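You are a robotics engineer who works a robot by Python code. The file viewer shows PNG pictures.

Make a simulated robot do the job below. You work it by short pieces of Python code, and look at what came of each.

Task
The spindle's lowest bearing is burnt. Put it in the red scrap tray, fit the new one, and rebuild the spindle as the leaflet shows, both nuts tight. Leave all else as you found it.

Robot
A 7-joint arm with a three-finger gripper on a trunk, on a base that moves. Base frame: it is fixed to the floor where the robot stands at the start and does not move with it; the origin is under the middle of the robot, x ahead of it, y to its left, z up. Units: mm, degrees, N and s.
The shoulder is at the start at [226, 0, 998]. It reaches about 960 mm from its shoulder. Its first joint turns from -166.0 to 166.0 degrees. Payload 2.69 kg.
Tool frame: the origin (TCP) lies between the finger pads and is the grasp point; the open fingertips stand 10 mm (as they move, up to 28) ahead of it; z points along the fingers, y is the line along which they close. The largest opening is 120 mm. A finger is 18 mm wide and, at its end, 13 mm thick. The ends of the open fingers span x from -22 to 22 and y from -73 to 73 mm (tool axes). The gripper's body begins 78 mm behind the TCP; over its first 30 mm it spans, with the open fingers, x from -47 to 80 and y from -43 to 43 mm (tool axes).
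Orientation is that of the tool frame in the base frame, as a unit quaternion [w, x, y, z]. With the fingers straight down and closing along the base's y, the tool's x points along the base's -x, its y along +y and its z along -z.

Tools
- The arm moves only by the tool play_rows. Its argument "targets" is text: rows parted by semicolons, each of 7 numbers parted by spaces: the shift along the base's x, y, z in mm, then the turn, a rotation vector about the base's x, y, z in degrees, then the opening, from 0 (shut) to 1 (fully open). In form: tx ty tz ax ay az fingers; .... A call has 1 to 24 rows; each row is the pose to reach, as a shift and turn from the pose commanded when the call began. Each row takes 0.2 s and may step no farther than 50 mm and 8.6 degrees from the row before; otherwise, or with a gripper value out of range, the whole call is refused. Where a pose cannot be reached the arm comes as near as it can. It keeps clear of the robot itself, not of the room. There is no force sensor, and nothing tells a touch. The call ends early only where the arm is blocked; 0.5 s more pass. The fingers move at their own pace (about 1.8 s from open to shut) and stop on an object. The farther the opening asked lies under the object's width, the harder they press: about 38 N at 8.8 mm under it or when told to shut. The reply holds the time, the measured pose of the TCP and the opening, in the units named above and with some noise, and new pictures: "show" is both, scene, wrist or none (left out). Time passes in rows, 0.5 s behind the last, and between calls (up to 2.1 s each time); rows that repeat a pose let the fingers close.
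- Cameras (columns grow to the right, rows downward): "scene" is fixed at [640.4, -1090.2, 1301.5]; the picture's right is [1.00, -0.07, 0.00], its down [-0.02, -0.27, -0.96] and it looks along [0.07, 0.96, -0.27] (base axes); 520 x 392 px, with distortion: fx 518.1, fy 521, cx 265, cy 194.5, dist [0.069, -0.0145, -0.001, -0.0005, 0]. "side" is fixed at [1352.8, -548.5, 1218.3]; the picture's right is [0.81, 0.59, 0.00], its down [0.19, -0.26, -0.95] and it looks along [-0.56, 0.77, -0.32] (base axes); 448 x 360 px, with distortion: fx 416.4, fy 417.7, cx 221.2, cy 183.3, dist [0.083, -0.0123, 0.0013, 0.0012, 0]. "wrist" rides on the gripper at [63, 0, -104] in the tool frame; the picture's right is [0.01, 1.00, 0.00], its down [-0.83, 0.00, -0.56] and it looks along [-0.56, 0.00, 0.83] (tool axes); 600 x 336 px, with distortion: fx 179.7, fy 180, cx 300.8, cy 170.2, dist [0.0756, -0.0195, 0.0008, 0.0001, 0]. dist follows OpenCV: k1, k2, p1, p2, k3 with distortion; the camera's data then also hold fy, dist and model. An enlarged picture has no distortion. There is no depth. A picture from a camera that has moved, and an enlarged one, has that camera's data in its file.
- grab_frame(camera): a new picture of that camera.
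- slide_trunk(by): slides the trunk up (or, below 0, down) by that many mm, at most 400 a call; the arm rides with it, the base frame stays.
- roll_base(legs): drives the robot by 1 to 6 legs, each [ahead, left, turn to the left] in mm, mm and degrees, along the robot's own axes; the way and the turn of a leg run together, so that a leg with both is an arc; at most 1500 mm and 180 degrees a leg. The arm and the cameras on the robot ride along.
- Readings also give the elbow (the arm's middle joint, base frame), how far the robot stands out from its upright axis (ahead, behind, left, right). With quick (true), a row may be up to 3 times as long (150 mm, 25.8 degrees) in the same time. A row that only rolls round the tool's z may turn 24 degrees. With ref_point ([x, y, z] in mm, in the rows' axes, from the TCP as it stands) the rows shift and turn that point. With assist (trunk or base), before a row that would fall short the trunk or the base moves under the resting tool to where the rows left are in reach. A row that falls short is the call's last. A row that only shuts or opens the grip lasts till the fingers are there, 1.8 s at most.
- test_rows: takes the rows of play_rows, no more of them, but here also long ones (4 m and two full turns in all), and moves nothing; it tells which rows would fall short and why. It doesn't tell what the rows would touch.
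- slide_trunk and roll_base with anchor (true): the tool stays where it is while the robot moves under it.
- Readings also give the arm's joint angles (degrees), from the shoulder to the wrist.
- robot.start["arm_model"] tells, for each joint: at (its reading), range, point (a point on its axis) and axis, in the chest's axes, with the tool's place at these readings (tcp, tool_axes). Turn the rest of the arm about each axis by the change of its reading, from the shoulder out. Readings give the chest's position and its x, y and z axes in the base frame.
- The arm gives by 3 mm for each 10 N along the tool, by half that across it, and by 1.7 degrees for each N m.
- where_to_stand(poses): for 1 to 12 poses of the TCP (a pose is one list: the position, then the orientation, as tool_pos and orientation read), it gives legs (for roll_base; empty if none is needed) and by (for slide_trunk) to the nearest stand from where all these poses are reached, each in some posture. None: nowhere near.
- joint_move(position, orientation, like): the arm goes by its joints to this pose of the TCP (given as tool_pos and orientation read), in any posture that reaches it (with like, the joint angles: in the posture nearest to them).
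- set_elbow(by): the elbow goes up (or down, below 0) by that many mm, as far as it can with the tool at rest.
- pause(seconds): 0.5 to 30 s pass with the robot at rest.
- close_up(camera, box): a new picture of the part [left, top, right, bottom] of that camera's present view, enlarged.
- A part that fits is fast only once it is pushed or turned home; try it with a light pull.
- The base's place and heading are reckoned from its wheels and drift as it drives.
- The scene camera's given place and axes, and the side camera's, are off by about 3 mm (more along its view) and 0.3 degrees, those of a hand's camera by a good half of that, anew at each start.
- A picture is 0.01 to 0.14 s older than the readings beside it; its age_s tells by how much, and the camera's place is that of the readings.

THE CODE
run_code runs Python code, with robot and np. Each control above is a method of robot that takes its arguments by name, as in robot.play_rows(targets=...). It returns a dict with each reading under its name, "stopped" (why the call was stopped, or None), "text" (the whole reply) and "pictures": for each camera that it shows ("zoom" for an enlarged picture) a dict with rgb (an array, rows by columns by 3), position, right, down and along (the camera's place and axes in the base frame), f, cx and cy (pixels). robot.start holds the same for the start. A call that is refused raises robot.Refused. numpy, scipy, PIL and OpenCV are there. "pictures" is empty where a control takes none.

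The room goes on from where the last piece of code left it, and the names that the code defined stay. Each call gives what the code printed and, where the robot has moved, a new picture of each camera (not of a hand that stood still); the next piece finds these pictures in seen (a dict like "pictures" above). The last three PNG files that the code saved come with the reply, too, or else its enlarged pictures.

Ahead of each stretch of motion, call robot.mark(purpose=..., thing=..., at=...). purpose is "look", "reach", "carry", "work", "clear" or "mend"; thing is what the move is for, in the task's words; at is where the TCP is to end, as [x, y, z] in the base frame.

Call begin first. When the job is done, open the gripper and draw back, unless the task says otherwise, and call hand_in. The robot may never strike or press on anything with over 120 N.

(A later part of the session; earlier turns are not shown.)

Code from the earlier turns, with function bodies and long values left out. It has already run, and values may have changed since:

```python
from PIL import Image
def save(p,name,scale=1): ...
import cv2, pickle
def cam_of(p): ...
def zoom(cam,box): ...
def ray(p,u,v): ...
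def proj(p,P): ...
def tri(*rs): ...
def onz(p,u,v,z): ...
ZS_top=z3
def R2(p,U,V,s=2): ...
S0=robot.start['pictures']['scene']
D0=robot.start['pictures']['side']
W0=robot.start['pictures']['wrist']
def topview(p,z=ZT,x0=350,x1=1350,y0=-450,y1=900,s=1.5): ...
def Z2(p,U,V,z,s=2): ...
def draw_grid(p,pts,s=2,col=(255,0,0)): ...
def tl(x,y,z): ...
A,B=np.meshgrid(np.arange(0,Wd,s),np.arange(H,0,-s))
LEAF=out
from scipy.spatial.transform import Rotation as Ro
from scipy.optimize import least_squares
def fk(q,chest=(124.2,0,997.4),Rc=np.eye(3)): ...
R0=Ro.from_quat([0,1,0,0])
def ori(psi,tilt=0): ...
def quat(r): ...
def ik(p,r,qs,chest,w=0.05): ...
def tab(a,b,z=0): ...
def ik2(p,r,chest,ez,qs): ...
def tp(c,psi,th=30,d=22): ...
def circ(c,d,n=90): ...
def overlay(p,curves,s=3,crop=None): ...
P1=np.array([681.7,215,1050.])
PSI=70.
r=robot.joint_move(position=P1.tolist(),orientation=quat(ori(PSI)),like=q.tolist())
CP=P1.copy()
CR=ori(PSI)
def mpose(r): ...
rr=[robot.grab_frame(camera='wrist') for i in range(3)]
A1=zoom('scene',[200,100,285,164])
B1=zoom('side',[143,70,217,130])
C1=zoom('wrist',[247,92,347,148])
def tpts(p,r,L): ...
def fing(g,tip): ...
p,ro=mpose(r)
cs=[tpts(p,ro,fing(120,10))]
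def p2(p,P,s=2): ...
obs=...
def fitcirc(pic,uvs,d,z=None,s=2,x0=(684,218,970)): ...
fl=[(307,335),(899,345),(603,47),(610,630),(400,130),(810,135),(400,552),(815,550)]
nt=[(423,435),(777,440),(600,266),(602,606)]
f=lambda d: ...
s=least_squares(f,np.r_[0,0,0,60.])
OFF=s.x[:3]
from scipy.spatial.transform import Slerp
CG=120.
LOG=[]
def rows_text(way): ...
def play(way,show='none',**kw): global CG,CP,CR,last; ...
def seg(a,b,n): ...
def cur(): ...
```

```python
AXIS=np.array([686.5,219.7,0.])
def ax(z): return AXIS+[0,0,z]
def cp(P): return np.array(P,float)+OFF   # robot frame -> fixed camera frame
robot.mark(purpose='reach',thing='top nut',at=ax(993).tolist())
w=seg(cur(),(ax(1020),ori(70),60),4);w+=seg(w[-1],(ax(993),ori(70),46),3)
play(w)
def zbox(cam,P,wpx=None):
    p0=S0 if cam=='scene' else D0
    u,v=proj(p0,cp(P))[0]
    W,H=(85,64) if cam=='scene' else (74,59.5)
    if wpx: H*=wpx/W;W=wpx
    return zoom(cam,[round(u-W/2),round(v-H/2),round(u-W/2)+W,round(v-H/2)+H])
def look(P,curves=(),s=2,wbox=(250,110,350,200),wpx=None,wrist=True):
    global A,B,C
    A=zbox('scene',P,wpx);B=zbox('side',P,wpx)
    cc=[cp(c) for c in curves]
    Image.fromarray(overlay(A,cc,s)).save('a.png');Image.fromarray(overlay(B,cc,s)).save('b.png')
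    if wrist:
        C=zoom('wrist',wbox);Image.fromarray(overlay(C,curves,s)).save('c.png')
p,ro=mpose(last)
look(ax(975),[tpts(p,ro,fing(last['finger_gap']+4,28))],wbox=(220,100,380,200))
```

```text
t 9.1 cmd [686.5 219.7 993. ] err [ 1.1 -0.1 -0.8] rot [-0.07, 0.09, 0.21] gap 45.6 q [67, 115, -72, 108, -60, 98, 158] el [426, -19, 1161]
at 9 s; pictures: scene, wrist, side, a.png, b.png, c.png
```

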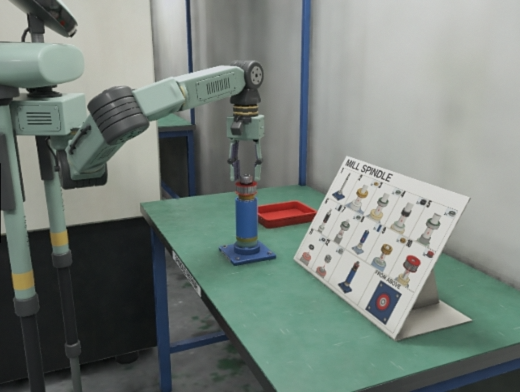

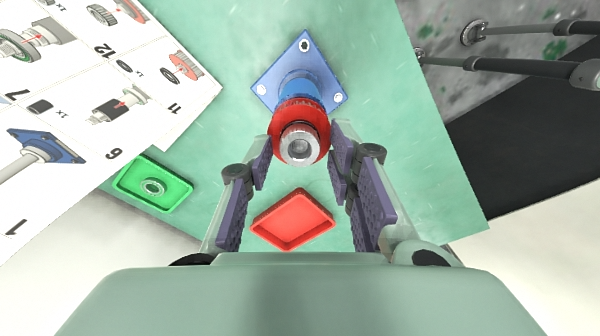

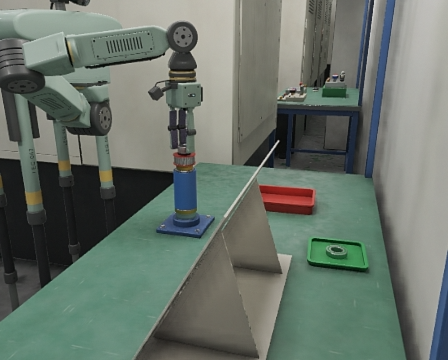

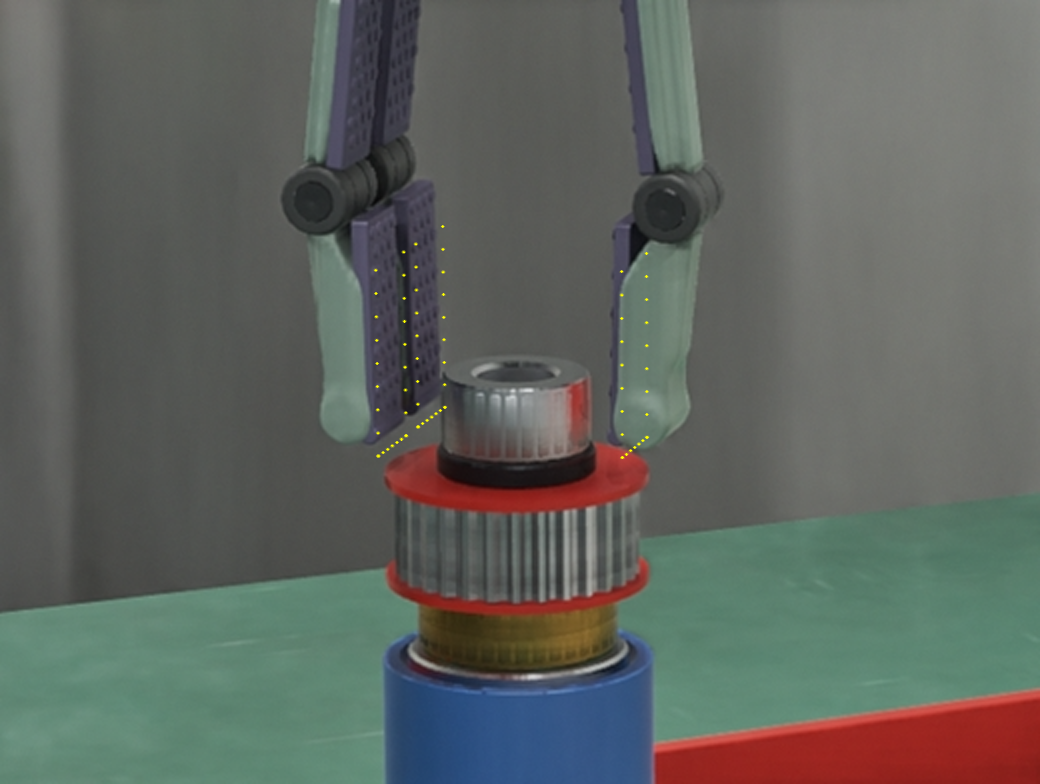

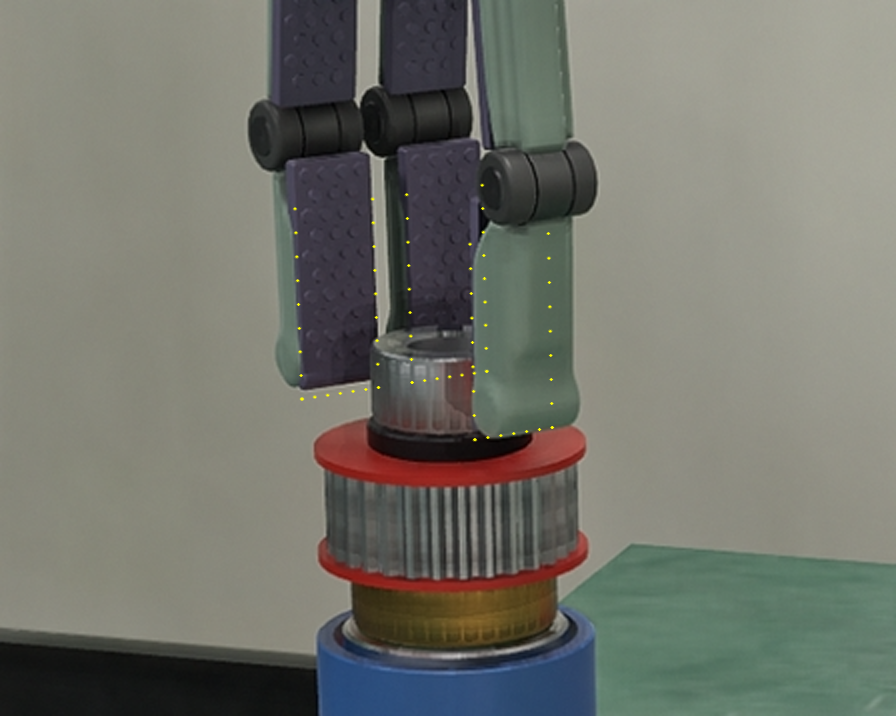

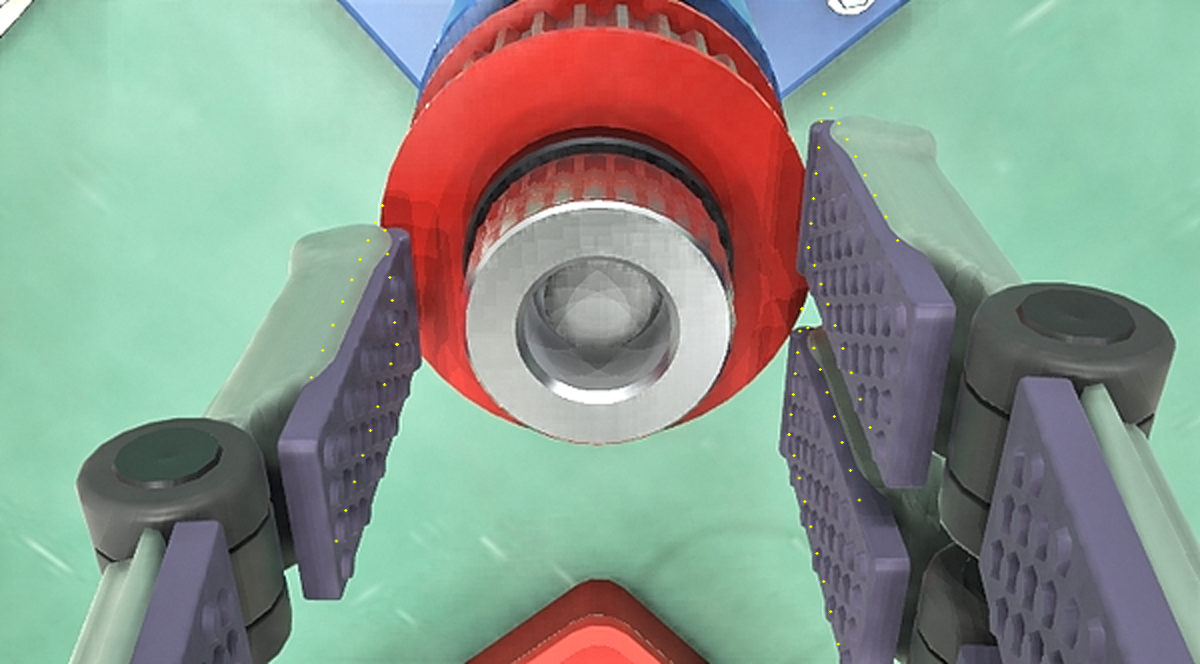

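```python
obs=[(A,(22,1),(372,443)),(A,(-22,1),(441,398)),(A,(-4,1),(414,413)),(A,(9,-1),(614,443)),
(B,(22,1),(301,389)),(B,(4,1),(376,380))]
f=lambda d: np.concatenate([p2(c,cp(CP)+CR.apply([L[0],L[1]*d[3],26])+d[:3])[0]-uv for c,L,uv in obs])
s=least_squares(f,np.r_[0,0,0,25.]);print('rel to cmd',s.x,s.fun.round(1))
np.set_printoptions(precision=2)
print(C['position'],seen['wrist']['position'] if 'seen' in globals() else None)
camL=ro.inv().apply(C['position']-p);print('cam in tool (meas)',camL, 'start',R0.inv().apply(W0['position']-np.array(robot.start['tool_pos'])))
print(fitcirc(C,[(466,318),(735,322),(601,199),(601,444)],None,977.7),fitcirc(C,[(381,222),(595,27),(440,90),(760,100),(440,368),(760,372)],None,956.7))
print(last['text'])
```

```text
rel to cmd [-0.2  0.7 -0.6 24.4] [ 1.4  1.9 -0.3 -1.8 -0.3  2.8 -0.2  3.2 -0.6 -1.8  1.1 -4.2]
[ 666.1  162.4 1096.3] [ 666.1  162.4 1096.3]
cam in tool (meas) [  61.27    0.98 -104.  ] start [  63.1    0.9 -102.7]
(array([687.11, 219.69,  29.79]), np.float64(0.1235992172805922)) (array([687.37, 219.66,  54.  ]), np.float64(0.36664141433905684))
time_s: 9.1
tool_pos: [687.6, 219.6, 992.2]
orientation: [-0.001, -0.575, 0.818, 0.0]
finger_gap: 45.6
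joint angles: [66.6, 115.3, -71.9, 108.0, -60.2, 97.9, 157.6]
elbow: [425.7, -19.2, 1161.4]
joints allow a turn about the tool's z of: [10.0, -330.0]
trunk travel left (down, up): [-575.0, 38.0]
robot x, y, heading: [39.3, 257.8, -0.0]
stands out: [697.0, 306.0, 306.0, 356.0]
chest position: [167.7, 258.7, 999.2]
chest axes: [[1.0, 0.0026, 0.0], [-0.0026, 1.0, 0.0], [0.0, 0.0, 1.0]]
at 9 s; pictures: none, as the robot has not moved
```

```python
# poses as vectors: x y z psi tilt gap
CV=np.r_[CP,70,0,46.]
def V(P,psi,tilt,g): return np.r_[np.array(P,float),psi,tilt,g]
def rows_text(way):
    out=[];r0=ori(CV[3],CV[4])
    for v in way:
        if abs(v[4]-CV[4])<1e-6: rv=np.array([0,0,v[3]-CV[3]])
        else: rv=(ori(v[3],v[4])*r0.inv()).as_rotvec(degrees=True)
        out.append(' '.join('%.3f'%x for x in list(v[:3]-CV[:3])+list(rv))+' %.4f'%(v[5]/120))
    return '; '.join(out)
def play(way,**kw):
    global CV,last
    for i in range(0,len(way),24):
        w=way[i:i+24]
        last=robot.play_rows(targets=rows_text(w),**kw)
        p,r=mpose(last)
        if last['stopped']:
            print('STOPPED',last['stopped']);print(last['text']);raise RuntimeError('stopped')
        CV=np.array(w[-1],float)
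        e=(r*ori(CV[3],CV[4]).inv()).as_rotvec(degrees=True)
        LOG.append((CV.copy(),last))
        print('t',last['time_s'],'cmd',CV.round(1),'err',(p-CV[:3]).round(1),'rot',e.round(2),'gap',last['finger_gap'],'q',np.round(last['joint angles']).astype(int).tolist(),'el',np.round(last['elbow']).astype(int).tolist())
    return last
def lin(a,b,n): return [a+(b-a)*t for t in np.arange(1,n+1)/n]
def withv(v,**k):
    v=v.copy()
    for key,i in dict(x=0,y=1,z=2,psi=3,tilt=4,g=5).items():
        if key in k: v[i]=k[key]
    return v
robot.mark(purpose='work',thing='unscrew the top nut',at=CV[:3].tolist())
play([withv(CV,g=0)])
play(lin(CV,withv(CV,psi=110),3))
look(ax(975),wbox=(250,110,350,180))
```

```text
t 10.1 cmd [686.5 219.7 993.   70.    0.    0. ] err [1.7 0.4 0.2] rot [-0.19 -0.13 -0.04] gap 30.4 q [67, 115, -72, 108, -60, 98, 158] el [426, -19, 1161]
t 11.2 cmd [686.5 219.7 993.  110.    0.    0. ] err [ 0.5 -1.5  0.6] rot [-0.04 -0.25 -0.05] gap 30.0 q [64, 109, -68, 108, -65, 104, 121] el [444, -31, 1124]
at 11 s; pictures: scene, wrist, side, a.png, b.png, c.png
```

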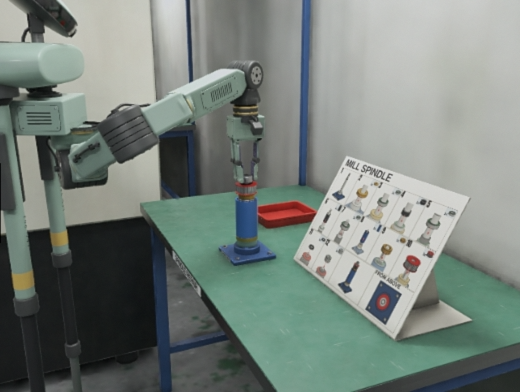

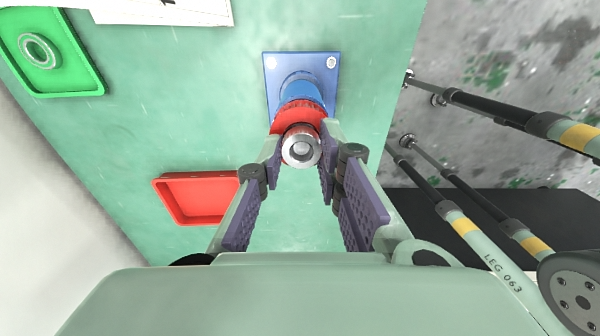

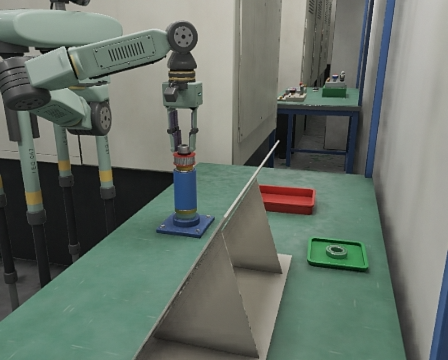

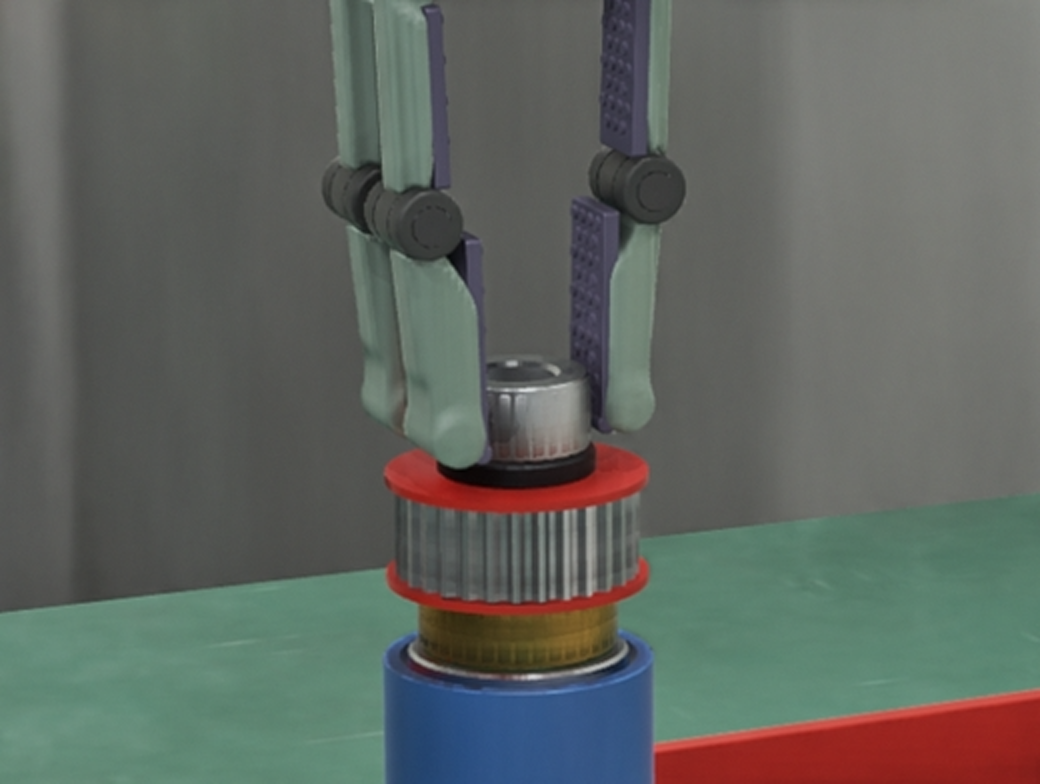

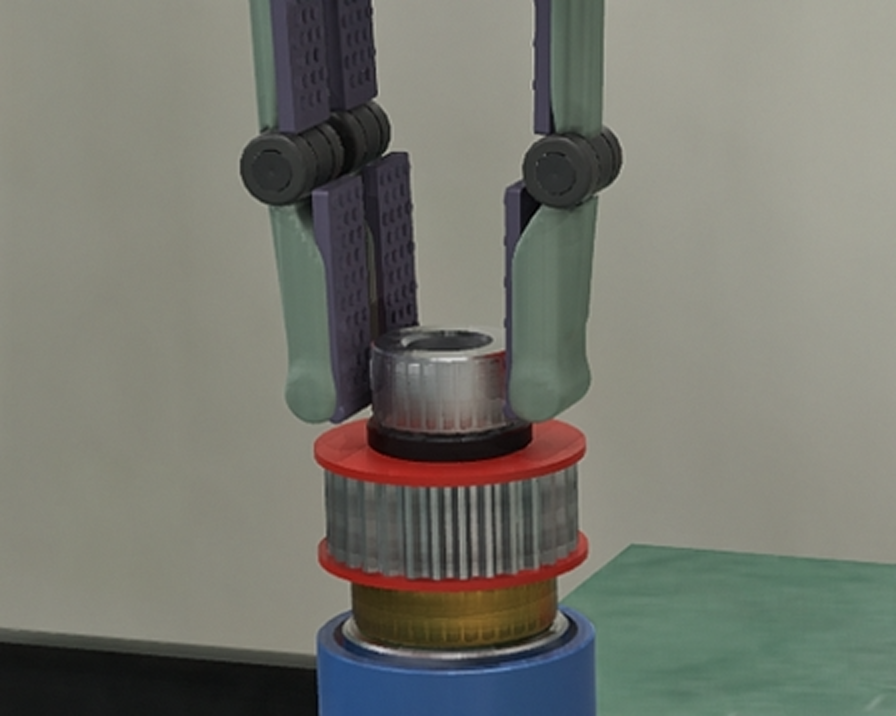

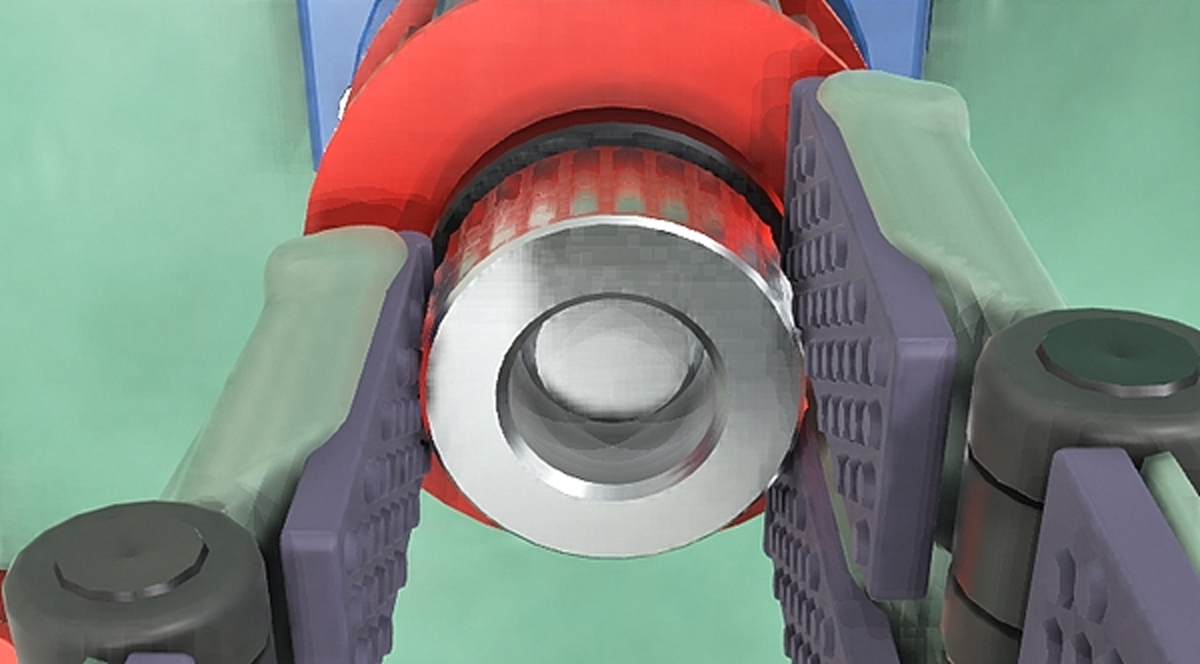

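```python
A_prev,B_prev=A,B
play(lin(CV,withv(CV,psi=390),12))
print([l for l in last['text'].split('\n') if 'allow' in l])
look(ax(975),wbox=(250,110,350,180))
```

```text
t 14.0 cmd [686.5 219.7 993.  390.    0.    0. ] err [ 0.4 -1.9  1.5] rot [-0.08 -0.14  0.02] gap 30.0 q [63, 106, -65, 108, -67, 108, -158] el [451, -30, 1107]
["joints allow a turn about the tool's z of: [100.0, -10.0]"]
at 14 s; pictures: scene, wrist, side, a.png, b.png, c.png
```

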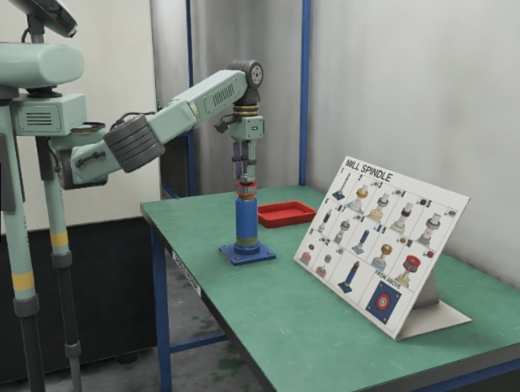

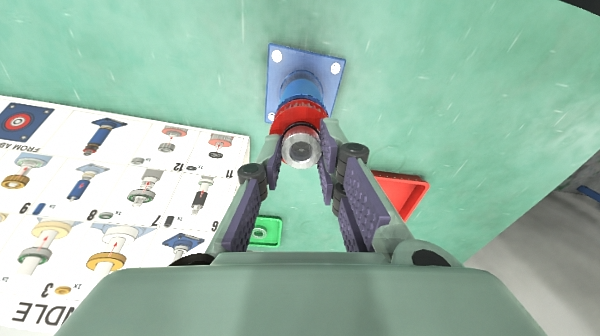

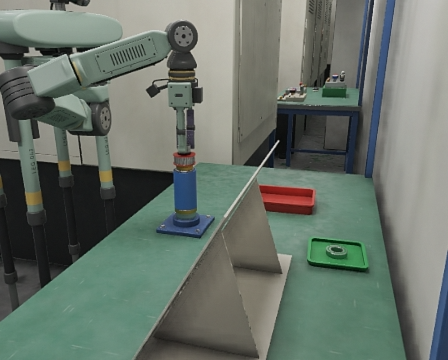

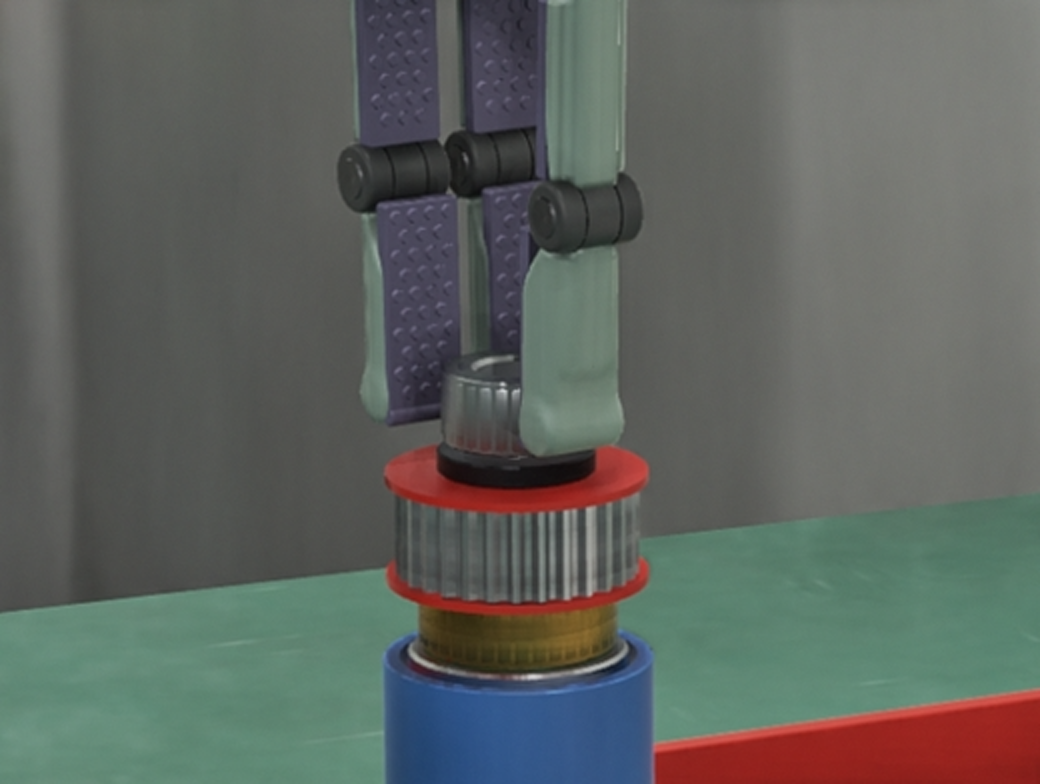

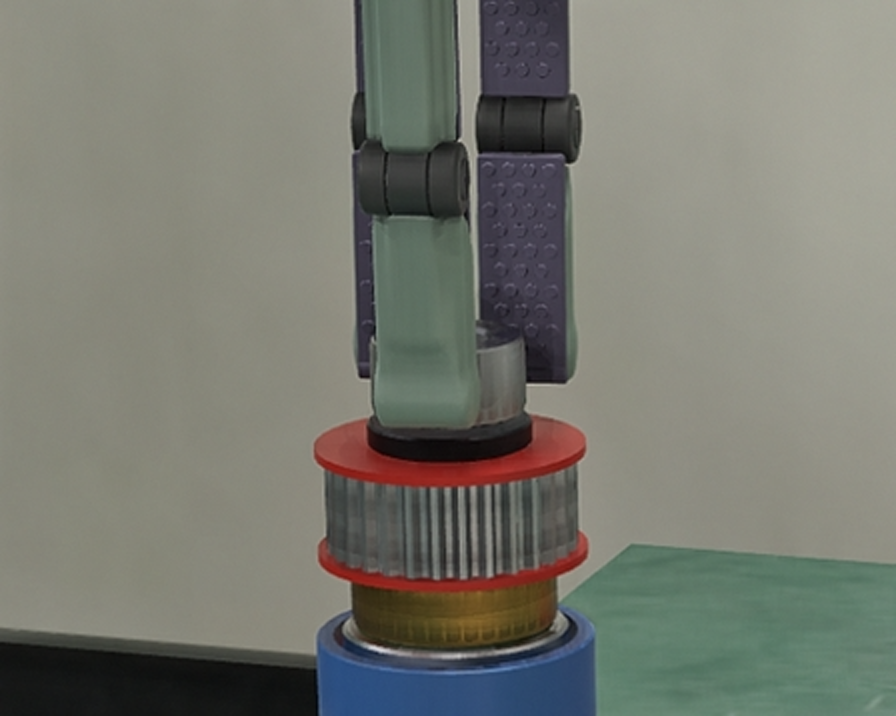

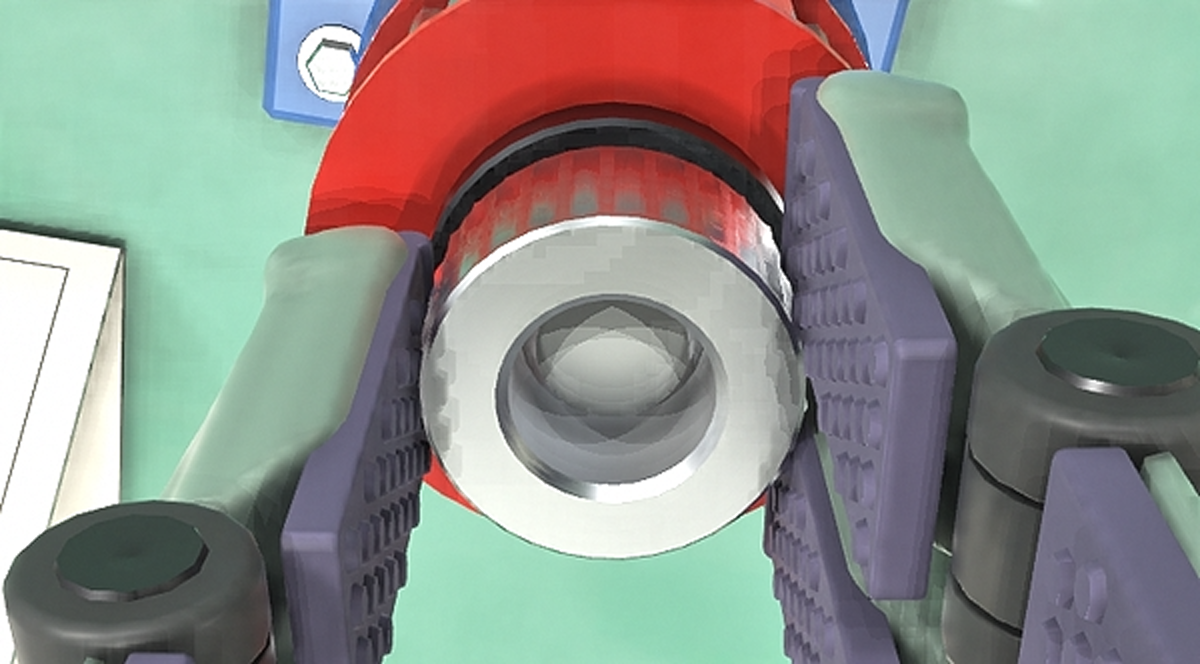

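```python
# wrist camera as fixed in the tool frame
Rw=R0.inv().as_matrix()
WT=dict(position=np.array([63.,0.3,-103.5]),right=Rw@W0['right'],down=Rw@W0['down'],along=Rw@W0['along'])
print(WT)
def wt(pic): 
    d=dict(pic);d.update(WT);return d
c1=wt(C1)
for z in (70,72,74): print('nut top',z,Z2(c1,600,438,z))
for z in (76,78,80,82): print('shaft top',z,Z2(c1,601,415,z),np.linalg.norm(Z2(c1,528,412,z)-Z2(c1,674,415,z)))
def prof(pic,x0,x1,y0,y1): return pic['rgb'][y0:y1,x0:x1].astype(float).mean(1)
a0=ZS_top;print(A['cx'],A['cy'],a0['cx'],a0['cy'])
dx=int(round(A['cx']-a0['cx']));dy=A['cy']-a0['cy'];print(dx,dy)
im=np.hstack([cv2.resize(a0['rgb'][45:135,215:315],None,fx=6,fy=6,interpolation=cv2.INTER_CUBIC),cv2.resize(A['rgb'][45+int(round(dy)):135+int(round(dy)),215+dx:315+dx],None,fx=6,fy=6,interpolation=cv2.INTER_CUBIC)])
Image.fromarray(im).save('a.png')
Image.fromarray(cv2.resize(LEAF[110:200,130:220],None,fx=8,fy=8,interpolation=cv2.INTER_CUBIC)).save('b.png')
Image.fromarray(cv2.resize(np.vstack([LEAF[460:680,330:1400:1][:,[*range(0,220),*range(550,770),*range(820,1040)]],LEAF[780:980,50:710]]),None,fx=2,fy=2,interpolation=cv2.INTER_CUBIC)).save('c.png')
```

```text
{'position': array([  63. ,    0.3, -103.5]), 'right': array([ 0.01,  1.  , -0.  ]), 'down': array([-0.83,  0.  , -0.56]), 'along': array([-0.56,  0.  ,  0.83])}
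nut top 70 [-3.74 -3.   70.  ]
nut top 72 [-4.51 -3.04 72.  ]
nut top 74 [-5.27 -3.08 74.  ]
shaft top 76 [-3.97 -3.02 76.  ] 12.57068416997885
shaft top 78 [-4.72 -3.06 78.  ] 12.710747503349088
shaft top 80 [-5.47 -3.09 80.  ] 12.850810836719328
shaft top 82 [-6.21 -3.13 82.  ] 12.990874170089565
372.8 302.2 379.1 180.5
-6 121.69999999999999
at 14 s; pictures: a.png, b.png, c.png
```

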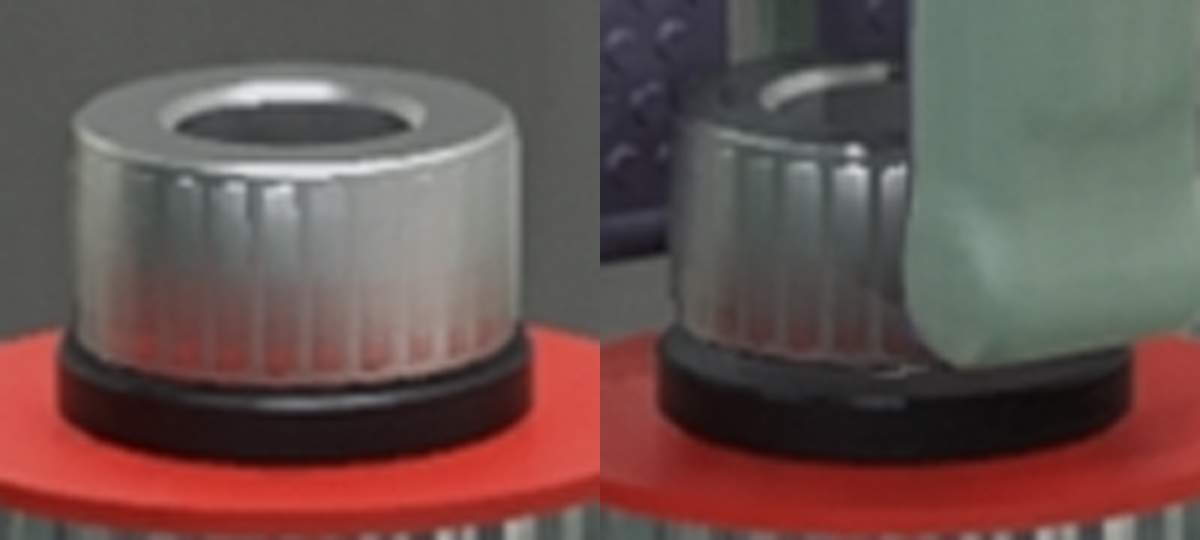

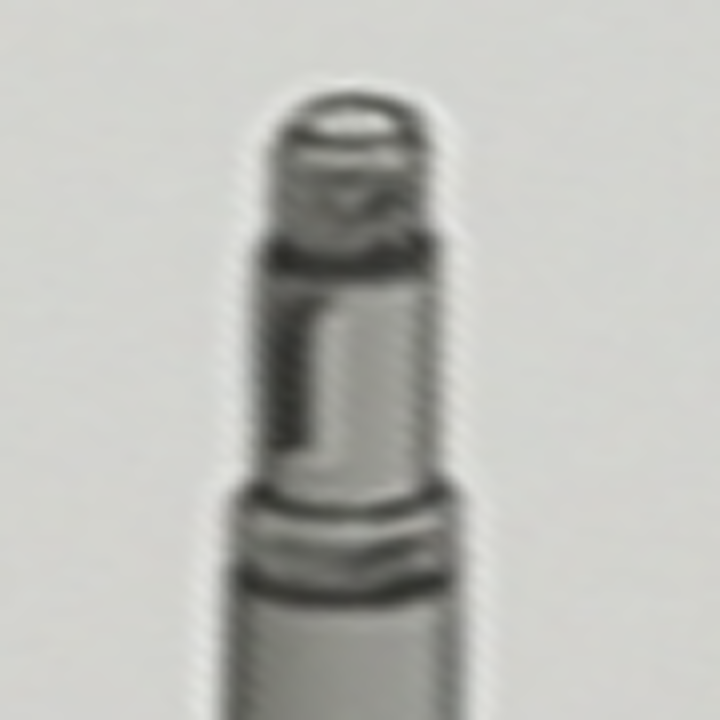

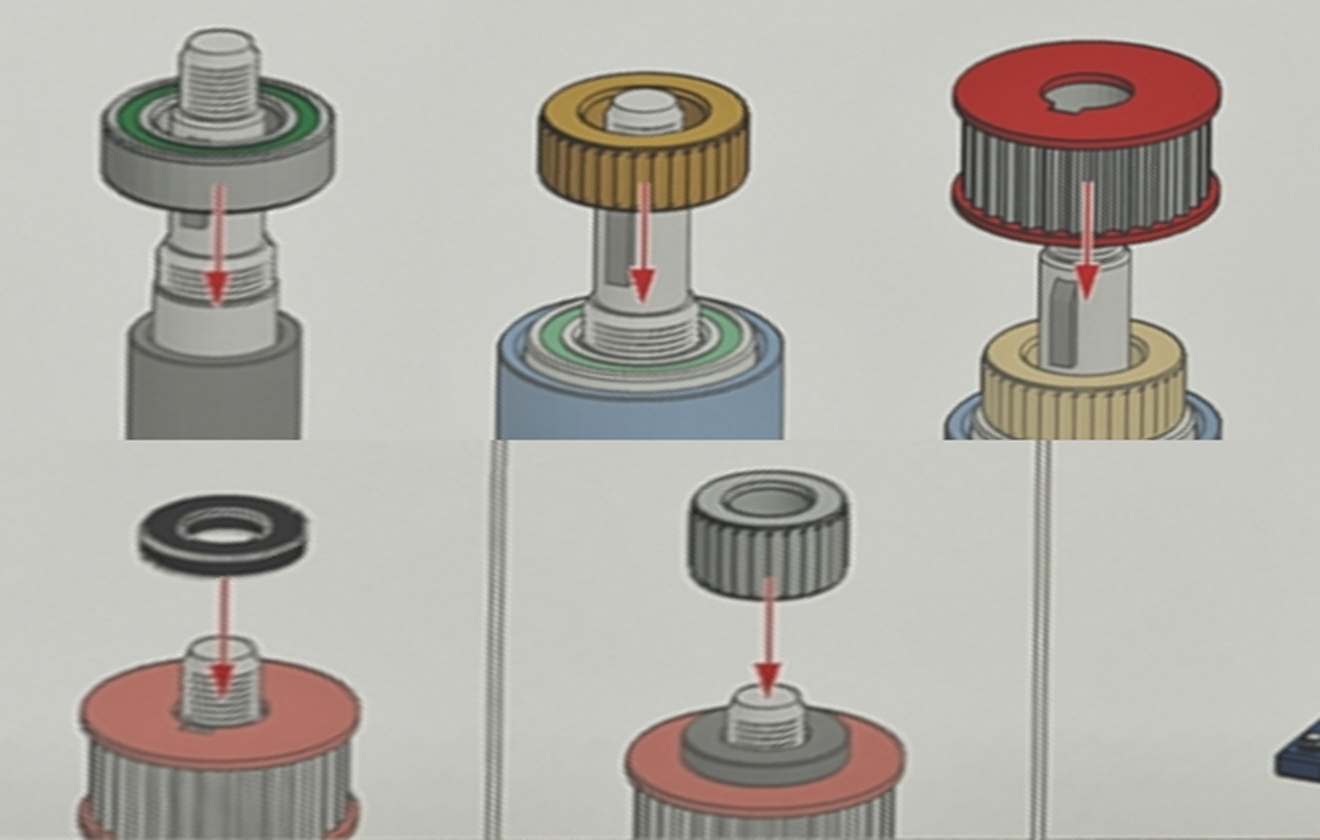

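```python
A_prev,B_prev=A,B
play([withv(CV,z=997.5)])
look(ax(975),wrist=False)
def shift(p0,p1,box,rng=14):
    x0,y0,x1,y1=box
    g0=cv2.cvtColor(p0['rgb'],cv2.COLOR_RGB2GRAY).astype(np.float32);g1=cv2.cvtColor(p1['rgb'],cv2.COLOR_RGB2GRAY).astype(np.float32)
    X0=max(0,x0-rng);Y0=max(0,y0-rng)
    m=cv2.matchTemplate(g1[Y0:y1+rng,X0:x1+rng],g0[y0:y1,x0:x1],cv2.TM_CCOEFF_NORMED)
    j,i=np.unravel_index(m.argmax(),m.shape)
    def sub(a,b,c): return 0.5*(a-c)/(a-2*b+c)
    di=sub(*m[j,i-1:i+2]) if 0<i<m.shape[1]-1 else 0;dj=sub(*m[j-1:j+2,i]) if 0<j<m.shape[0]-1 else 0
    return np.array([X0+i+di-x0,Y0+j+dj-y0]),float(m.max())
print('nut',shift(A_prev,A,(218,172,255,222)),'finger',shift(A_prev,A,(262,85,325,128)))
```

```text
t 14.3 cmd [686.5 219.7 997.5 390.    0.    0. ] err [ 0.4 -1.9 -2.9] rot [-0.19 -0.17  0.13] gap 30.0 q [63, 106, -65, 108, -67, 108, -158] el [452, -31, 1108]
nut (array([ 0.05, -0.03]), 0.9934219717979431) finger (array([ 0.19, -0.14]), 0.9885715842247009)
at 14 s; pictures: scene, wrist, side, a.png, b.png
```

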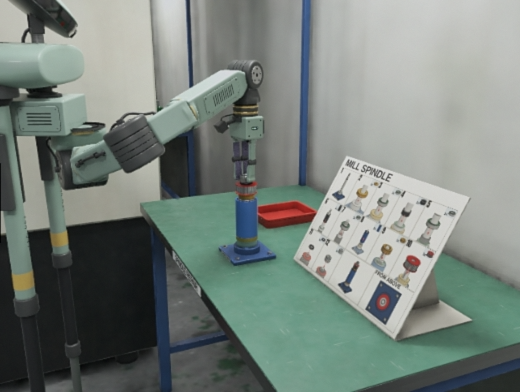

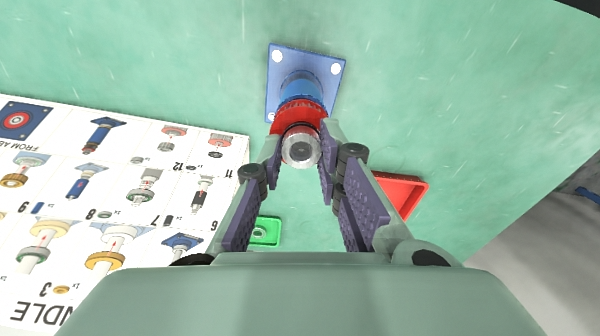

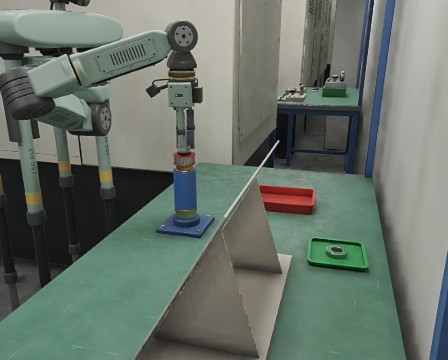

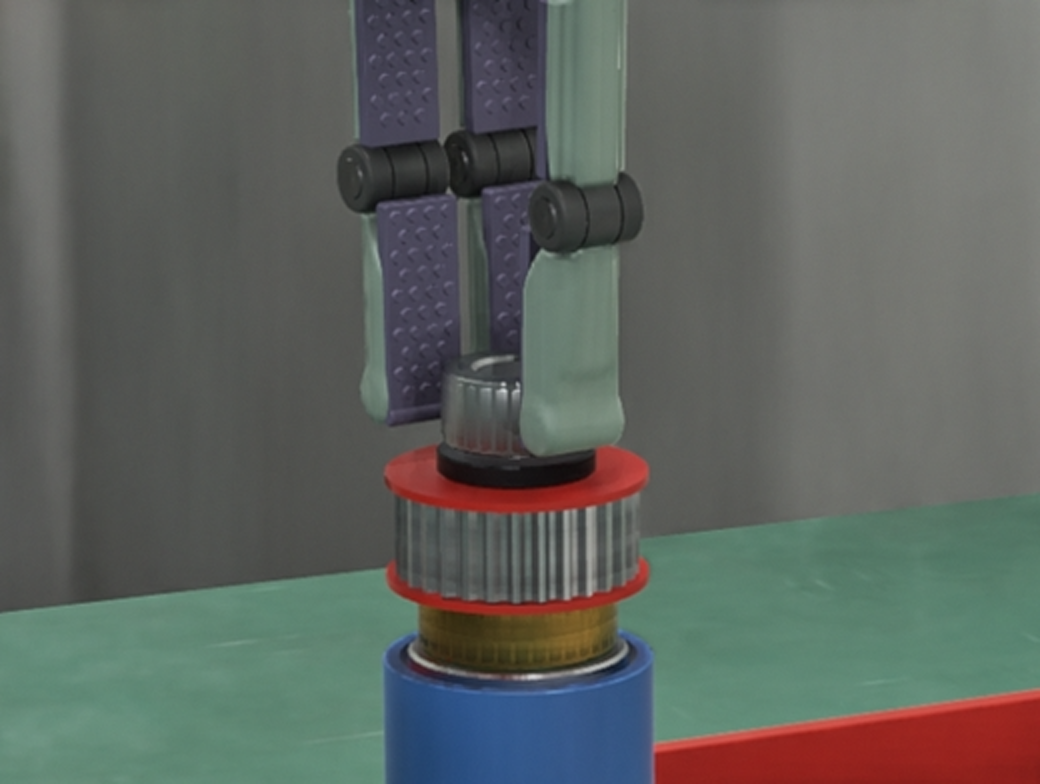

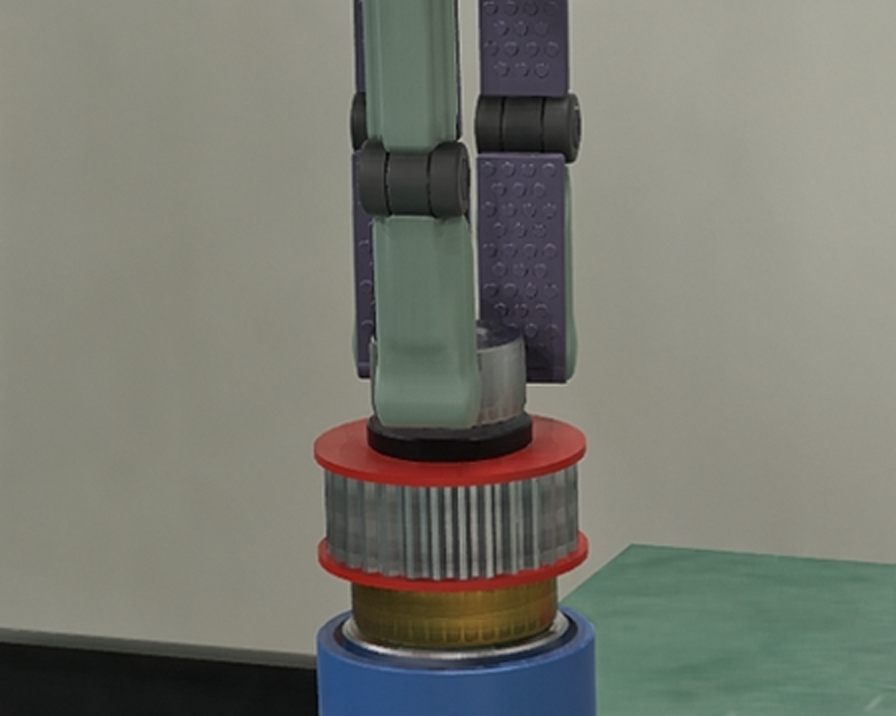

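```python
AXIS=np.array([686.9,218.3,0])
WB=(250,105,350,175)
robot.mark(purpose='work',thing='unscrew the top nut',at=ax(994.5).tolist())
play([V(ax(994.5),390,0,0),V(ax(994.5),390,0,44)])
K390=zoom('wrist',WB);AA=zbox('scene',ax(975));BB=zbox('side',ax(975))
play(lin(CV,withv(CV,psi=210),8))
K210=zoom('wrist',WB)
play(lin(CV,withv(CV,psi=68),6))
K68=zoom('wrist',WB)
save(K390,'a.png',2);save(K210,'b.png',2);save(K68,'c.png',2)
```

```text
t 15.1 cmd [686.9 218.3 994.5 390.    0.   44. ] err [-0.4  1.8  1.3] rot [-0.3  -0.2   0.13] gap 44.2 q [63, 106, -65, 108, -67, 108, -158] el [454, -29, 1109]
t 17.1 cmd [686.9 218.3 994.5 210.    0.   44. ] err [-1.   0.3  0.8] rot [-0.03  0.11 -0.09] gap 44.2 q [67, 115, -72, 108, -60, 98, 18] el [425, -23, 1162]
t 18.8 cmd [686.9 218.3 994.5  68.    0.   44. ] err [-0.3  1.1  0.3] rot [-0.09 -0.06 -0.17] gap 44.2 q [67, 116, -72, 108, -60, 97, 159] el [423, -19, 1168]
at 19 s; pictures: scene, wrist, side, a.png, b.png, c.png
```

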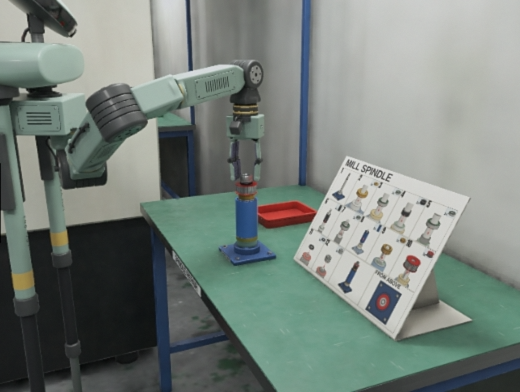

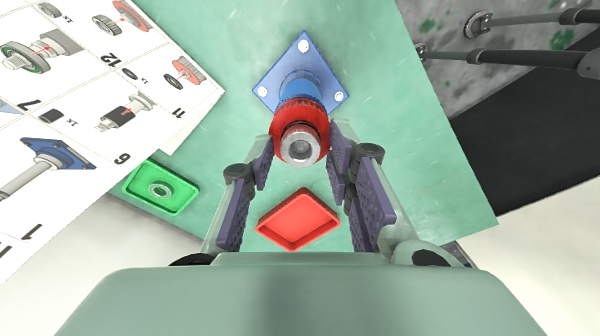

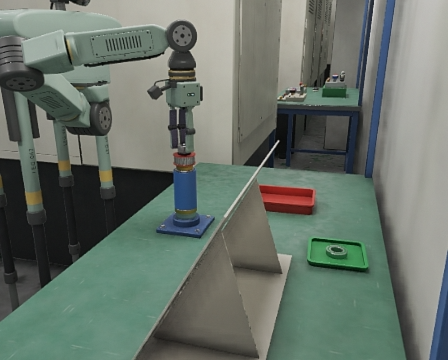

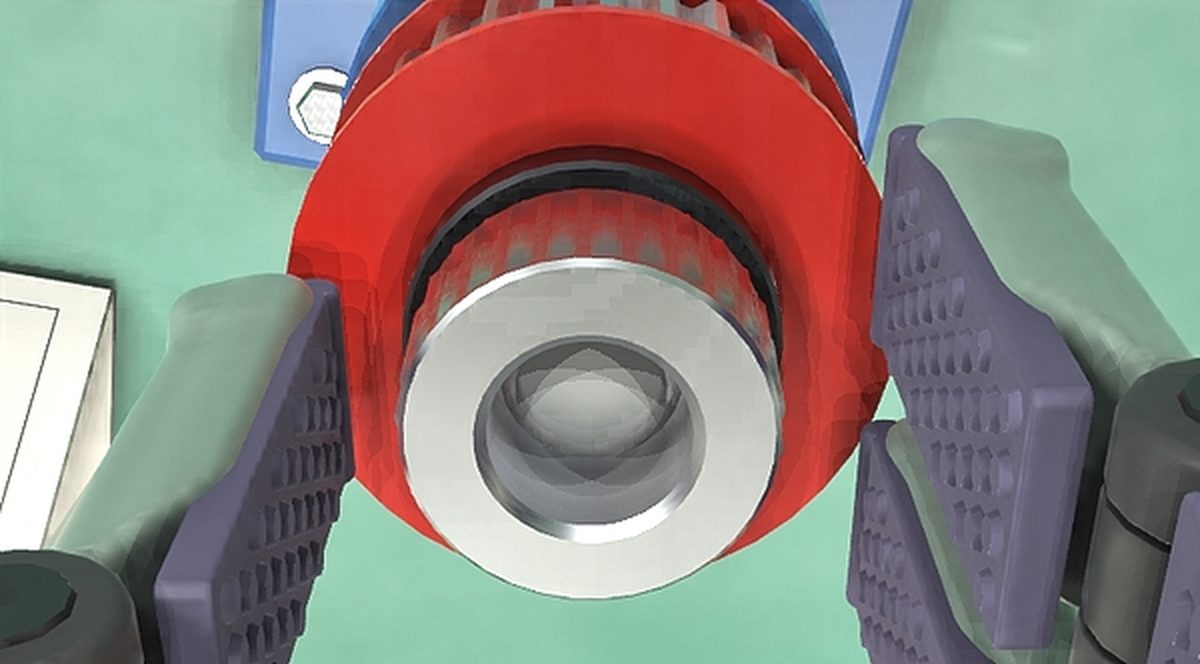

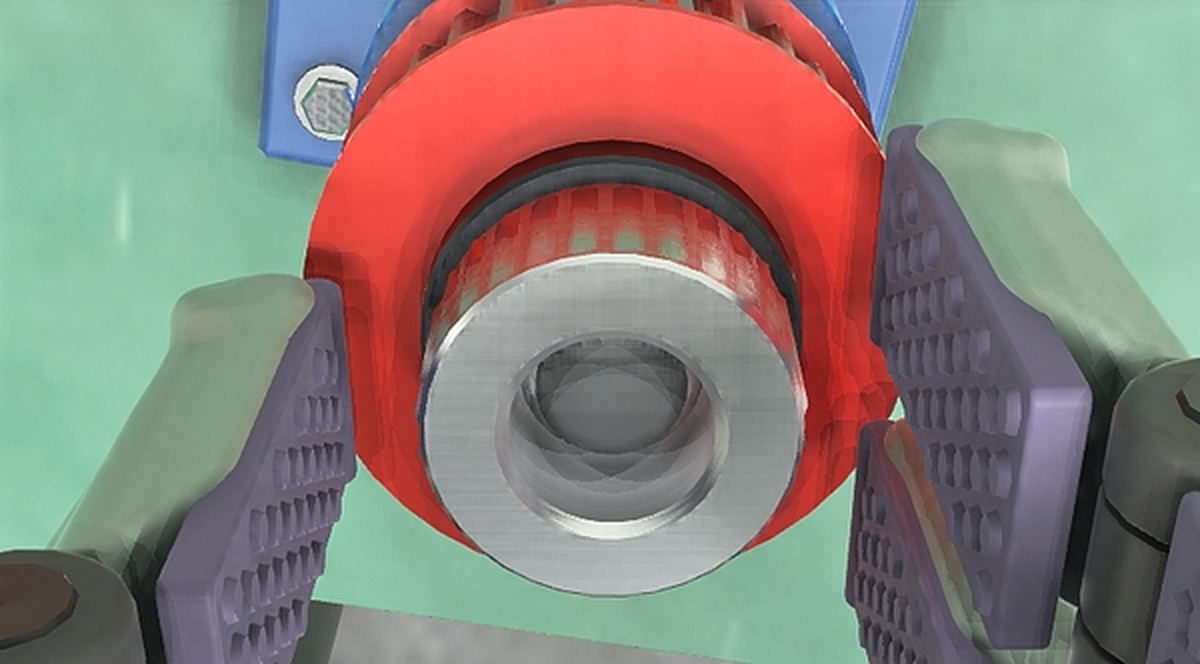

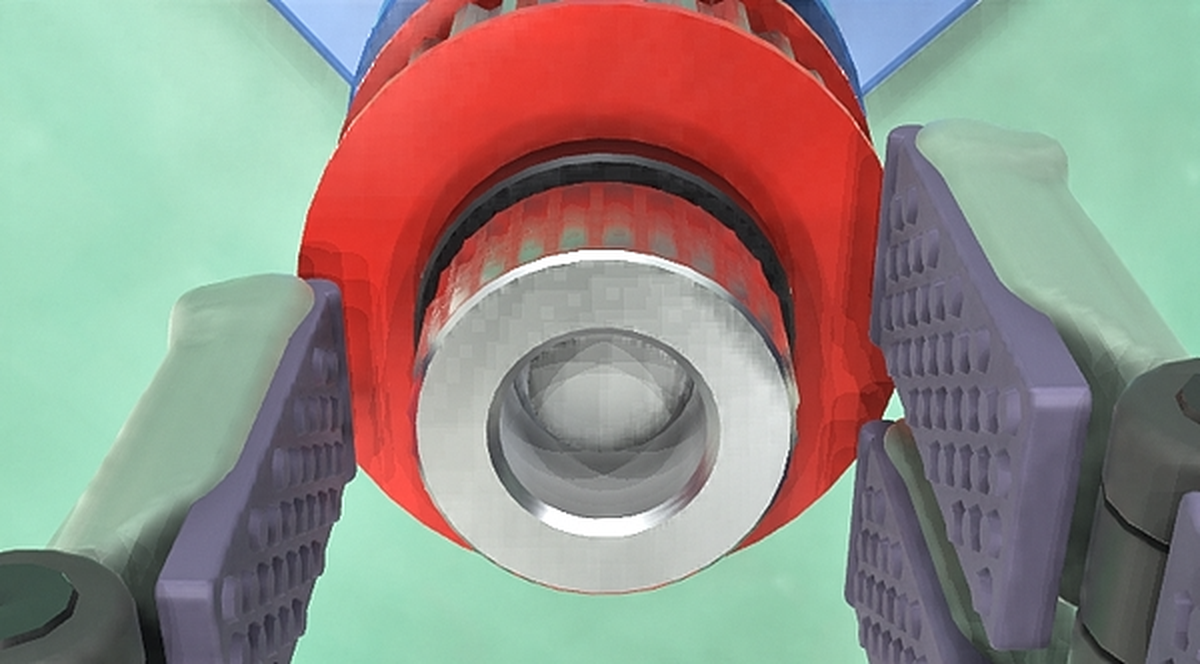

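```python
def wfit(pic,uvs,zt):
    return fitcirc(wt(pic),uvs,None,zt,x0=(0,0,30))[0]
data=[(K390,[(590,257),(590,599),(402,428),(778,428)],LOG[-3][1]),(K210,[(612,253),(612,597),(424,425),(801,425)],LOG[-2][1]),(K68,[(604,249),(604,594),(416,421),(793,421)],LOG[-1][1])]
rows=[]
for pic,uv,rd in data:
    p,ro=mpose(rd);c=wfit(pic,uv,p[2]-979.1);print(c,p,p+ro.apply([c[0],c[1],p[2]-979.1]));rows.append((p,ro,c))
# gripped
print('gripped',wfit(C,[(612,215),(612,559),(424,387),(800,387)],15.4))
def f(x): return np.concatenate([(p+ro.apply([c[0]-x[2],c[1]-x[3],p[2]-979.1]))[:2]-x[:2] for p,ro,c in rows])
s=least_squares(f,[686,218,0,0]);print(s.x,s.fun)
```

```text
[-0.56 -0.63 29.84] [686.5 220.1 995.8] [687.36 219.75 979.1 ]
[-0.03  1.13 29.79] [685.9 218.6 995.3] [686.4 217.6 979.1]
[ 0.53  0.5  29.66] [686.6 219.4 994.8] [685.95 219.08 979.1 ]
gripped [-0.43  1.09 29.74]
[686.72 218.49  -0.72   0.77] [ 0.4   0.23 -0.08  0.14 -0.32 -0.37]
at 19 s; pictures: none, as the robot has not moved
```

```python
AXIS=np.array([686.8,218.4,0]);WT['position']=np.array([63.55,-0.7,-103.5])
def stroke(z,psi1,dz,g=0):
    a=V(ax(z),CV[3],0,CV[5])
    w=[] if np.linalg.norm(a[:3]-CV[:3])<0.3 else [a]
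    a=w[0] if w else CV.copy()
    w.append(withv(a,g=g));b=withv(a,g=g,z=a[2]+dz);w.append(b)
    w+=lin(b,withv(b,psi=psi1),int(np.ceil(abs(psi1-b[3])/23.5)))
    return play(w)
stroke(994.5,392,4)
A_prev=A
look(ax(975),wbox=WB)
print('nut',shift(A_prev,A,(218,172,255,222)),'finger',shift(A_prev,A,(262,85,325,128)))
```

```text
t 23.1 cmd [686.9 218.3 998.5 392.    0.    0. ] err [-0.5 -0.2 -2.3] rot [-0.05 -0.25  0.05] gap 30.1 q [62, 105, -65, 108, -67, 108, -160] el [456, -32, 1107]
nut (array([ 0.91, -3.12]), 0.895366370677948) finger (array([ 3.04, -5.02]), 0.974088191986084)
at 23 s; pictures: scene, wrist, side, a.png, b.png, c.png
```

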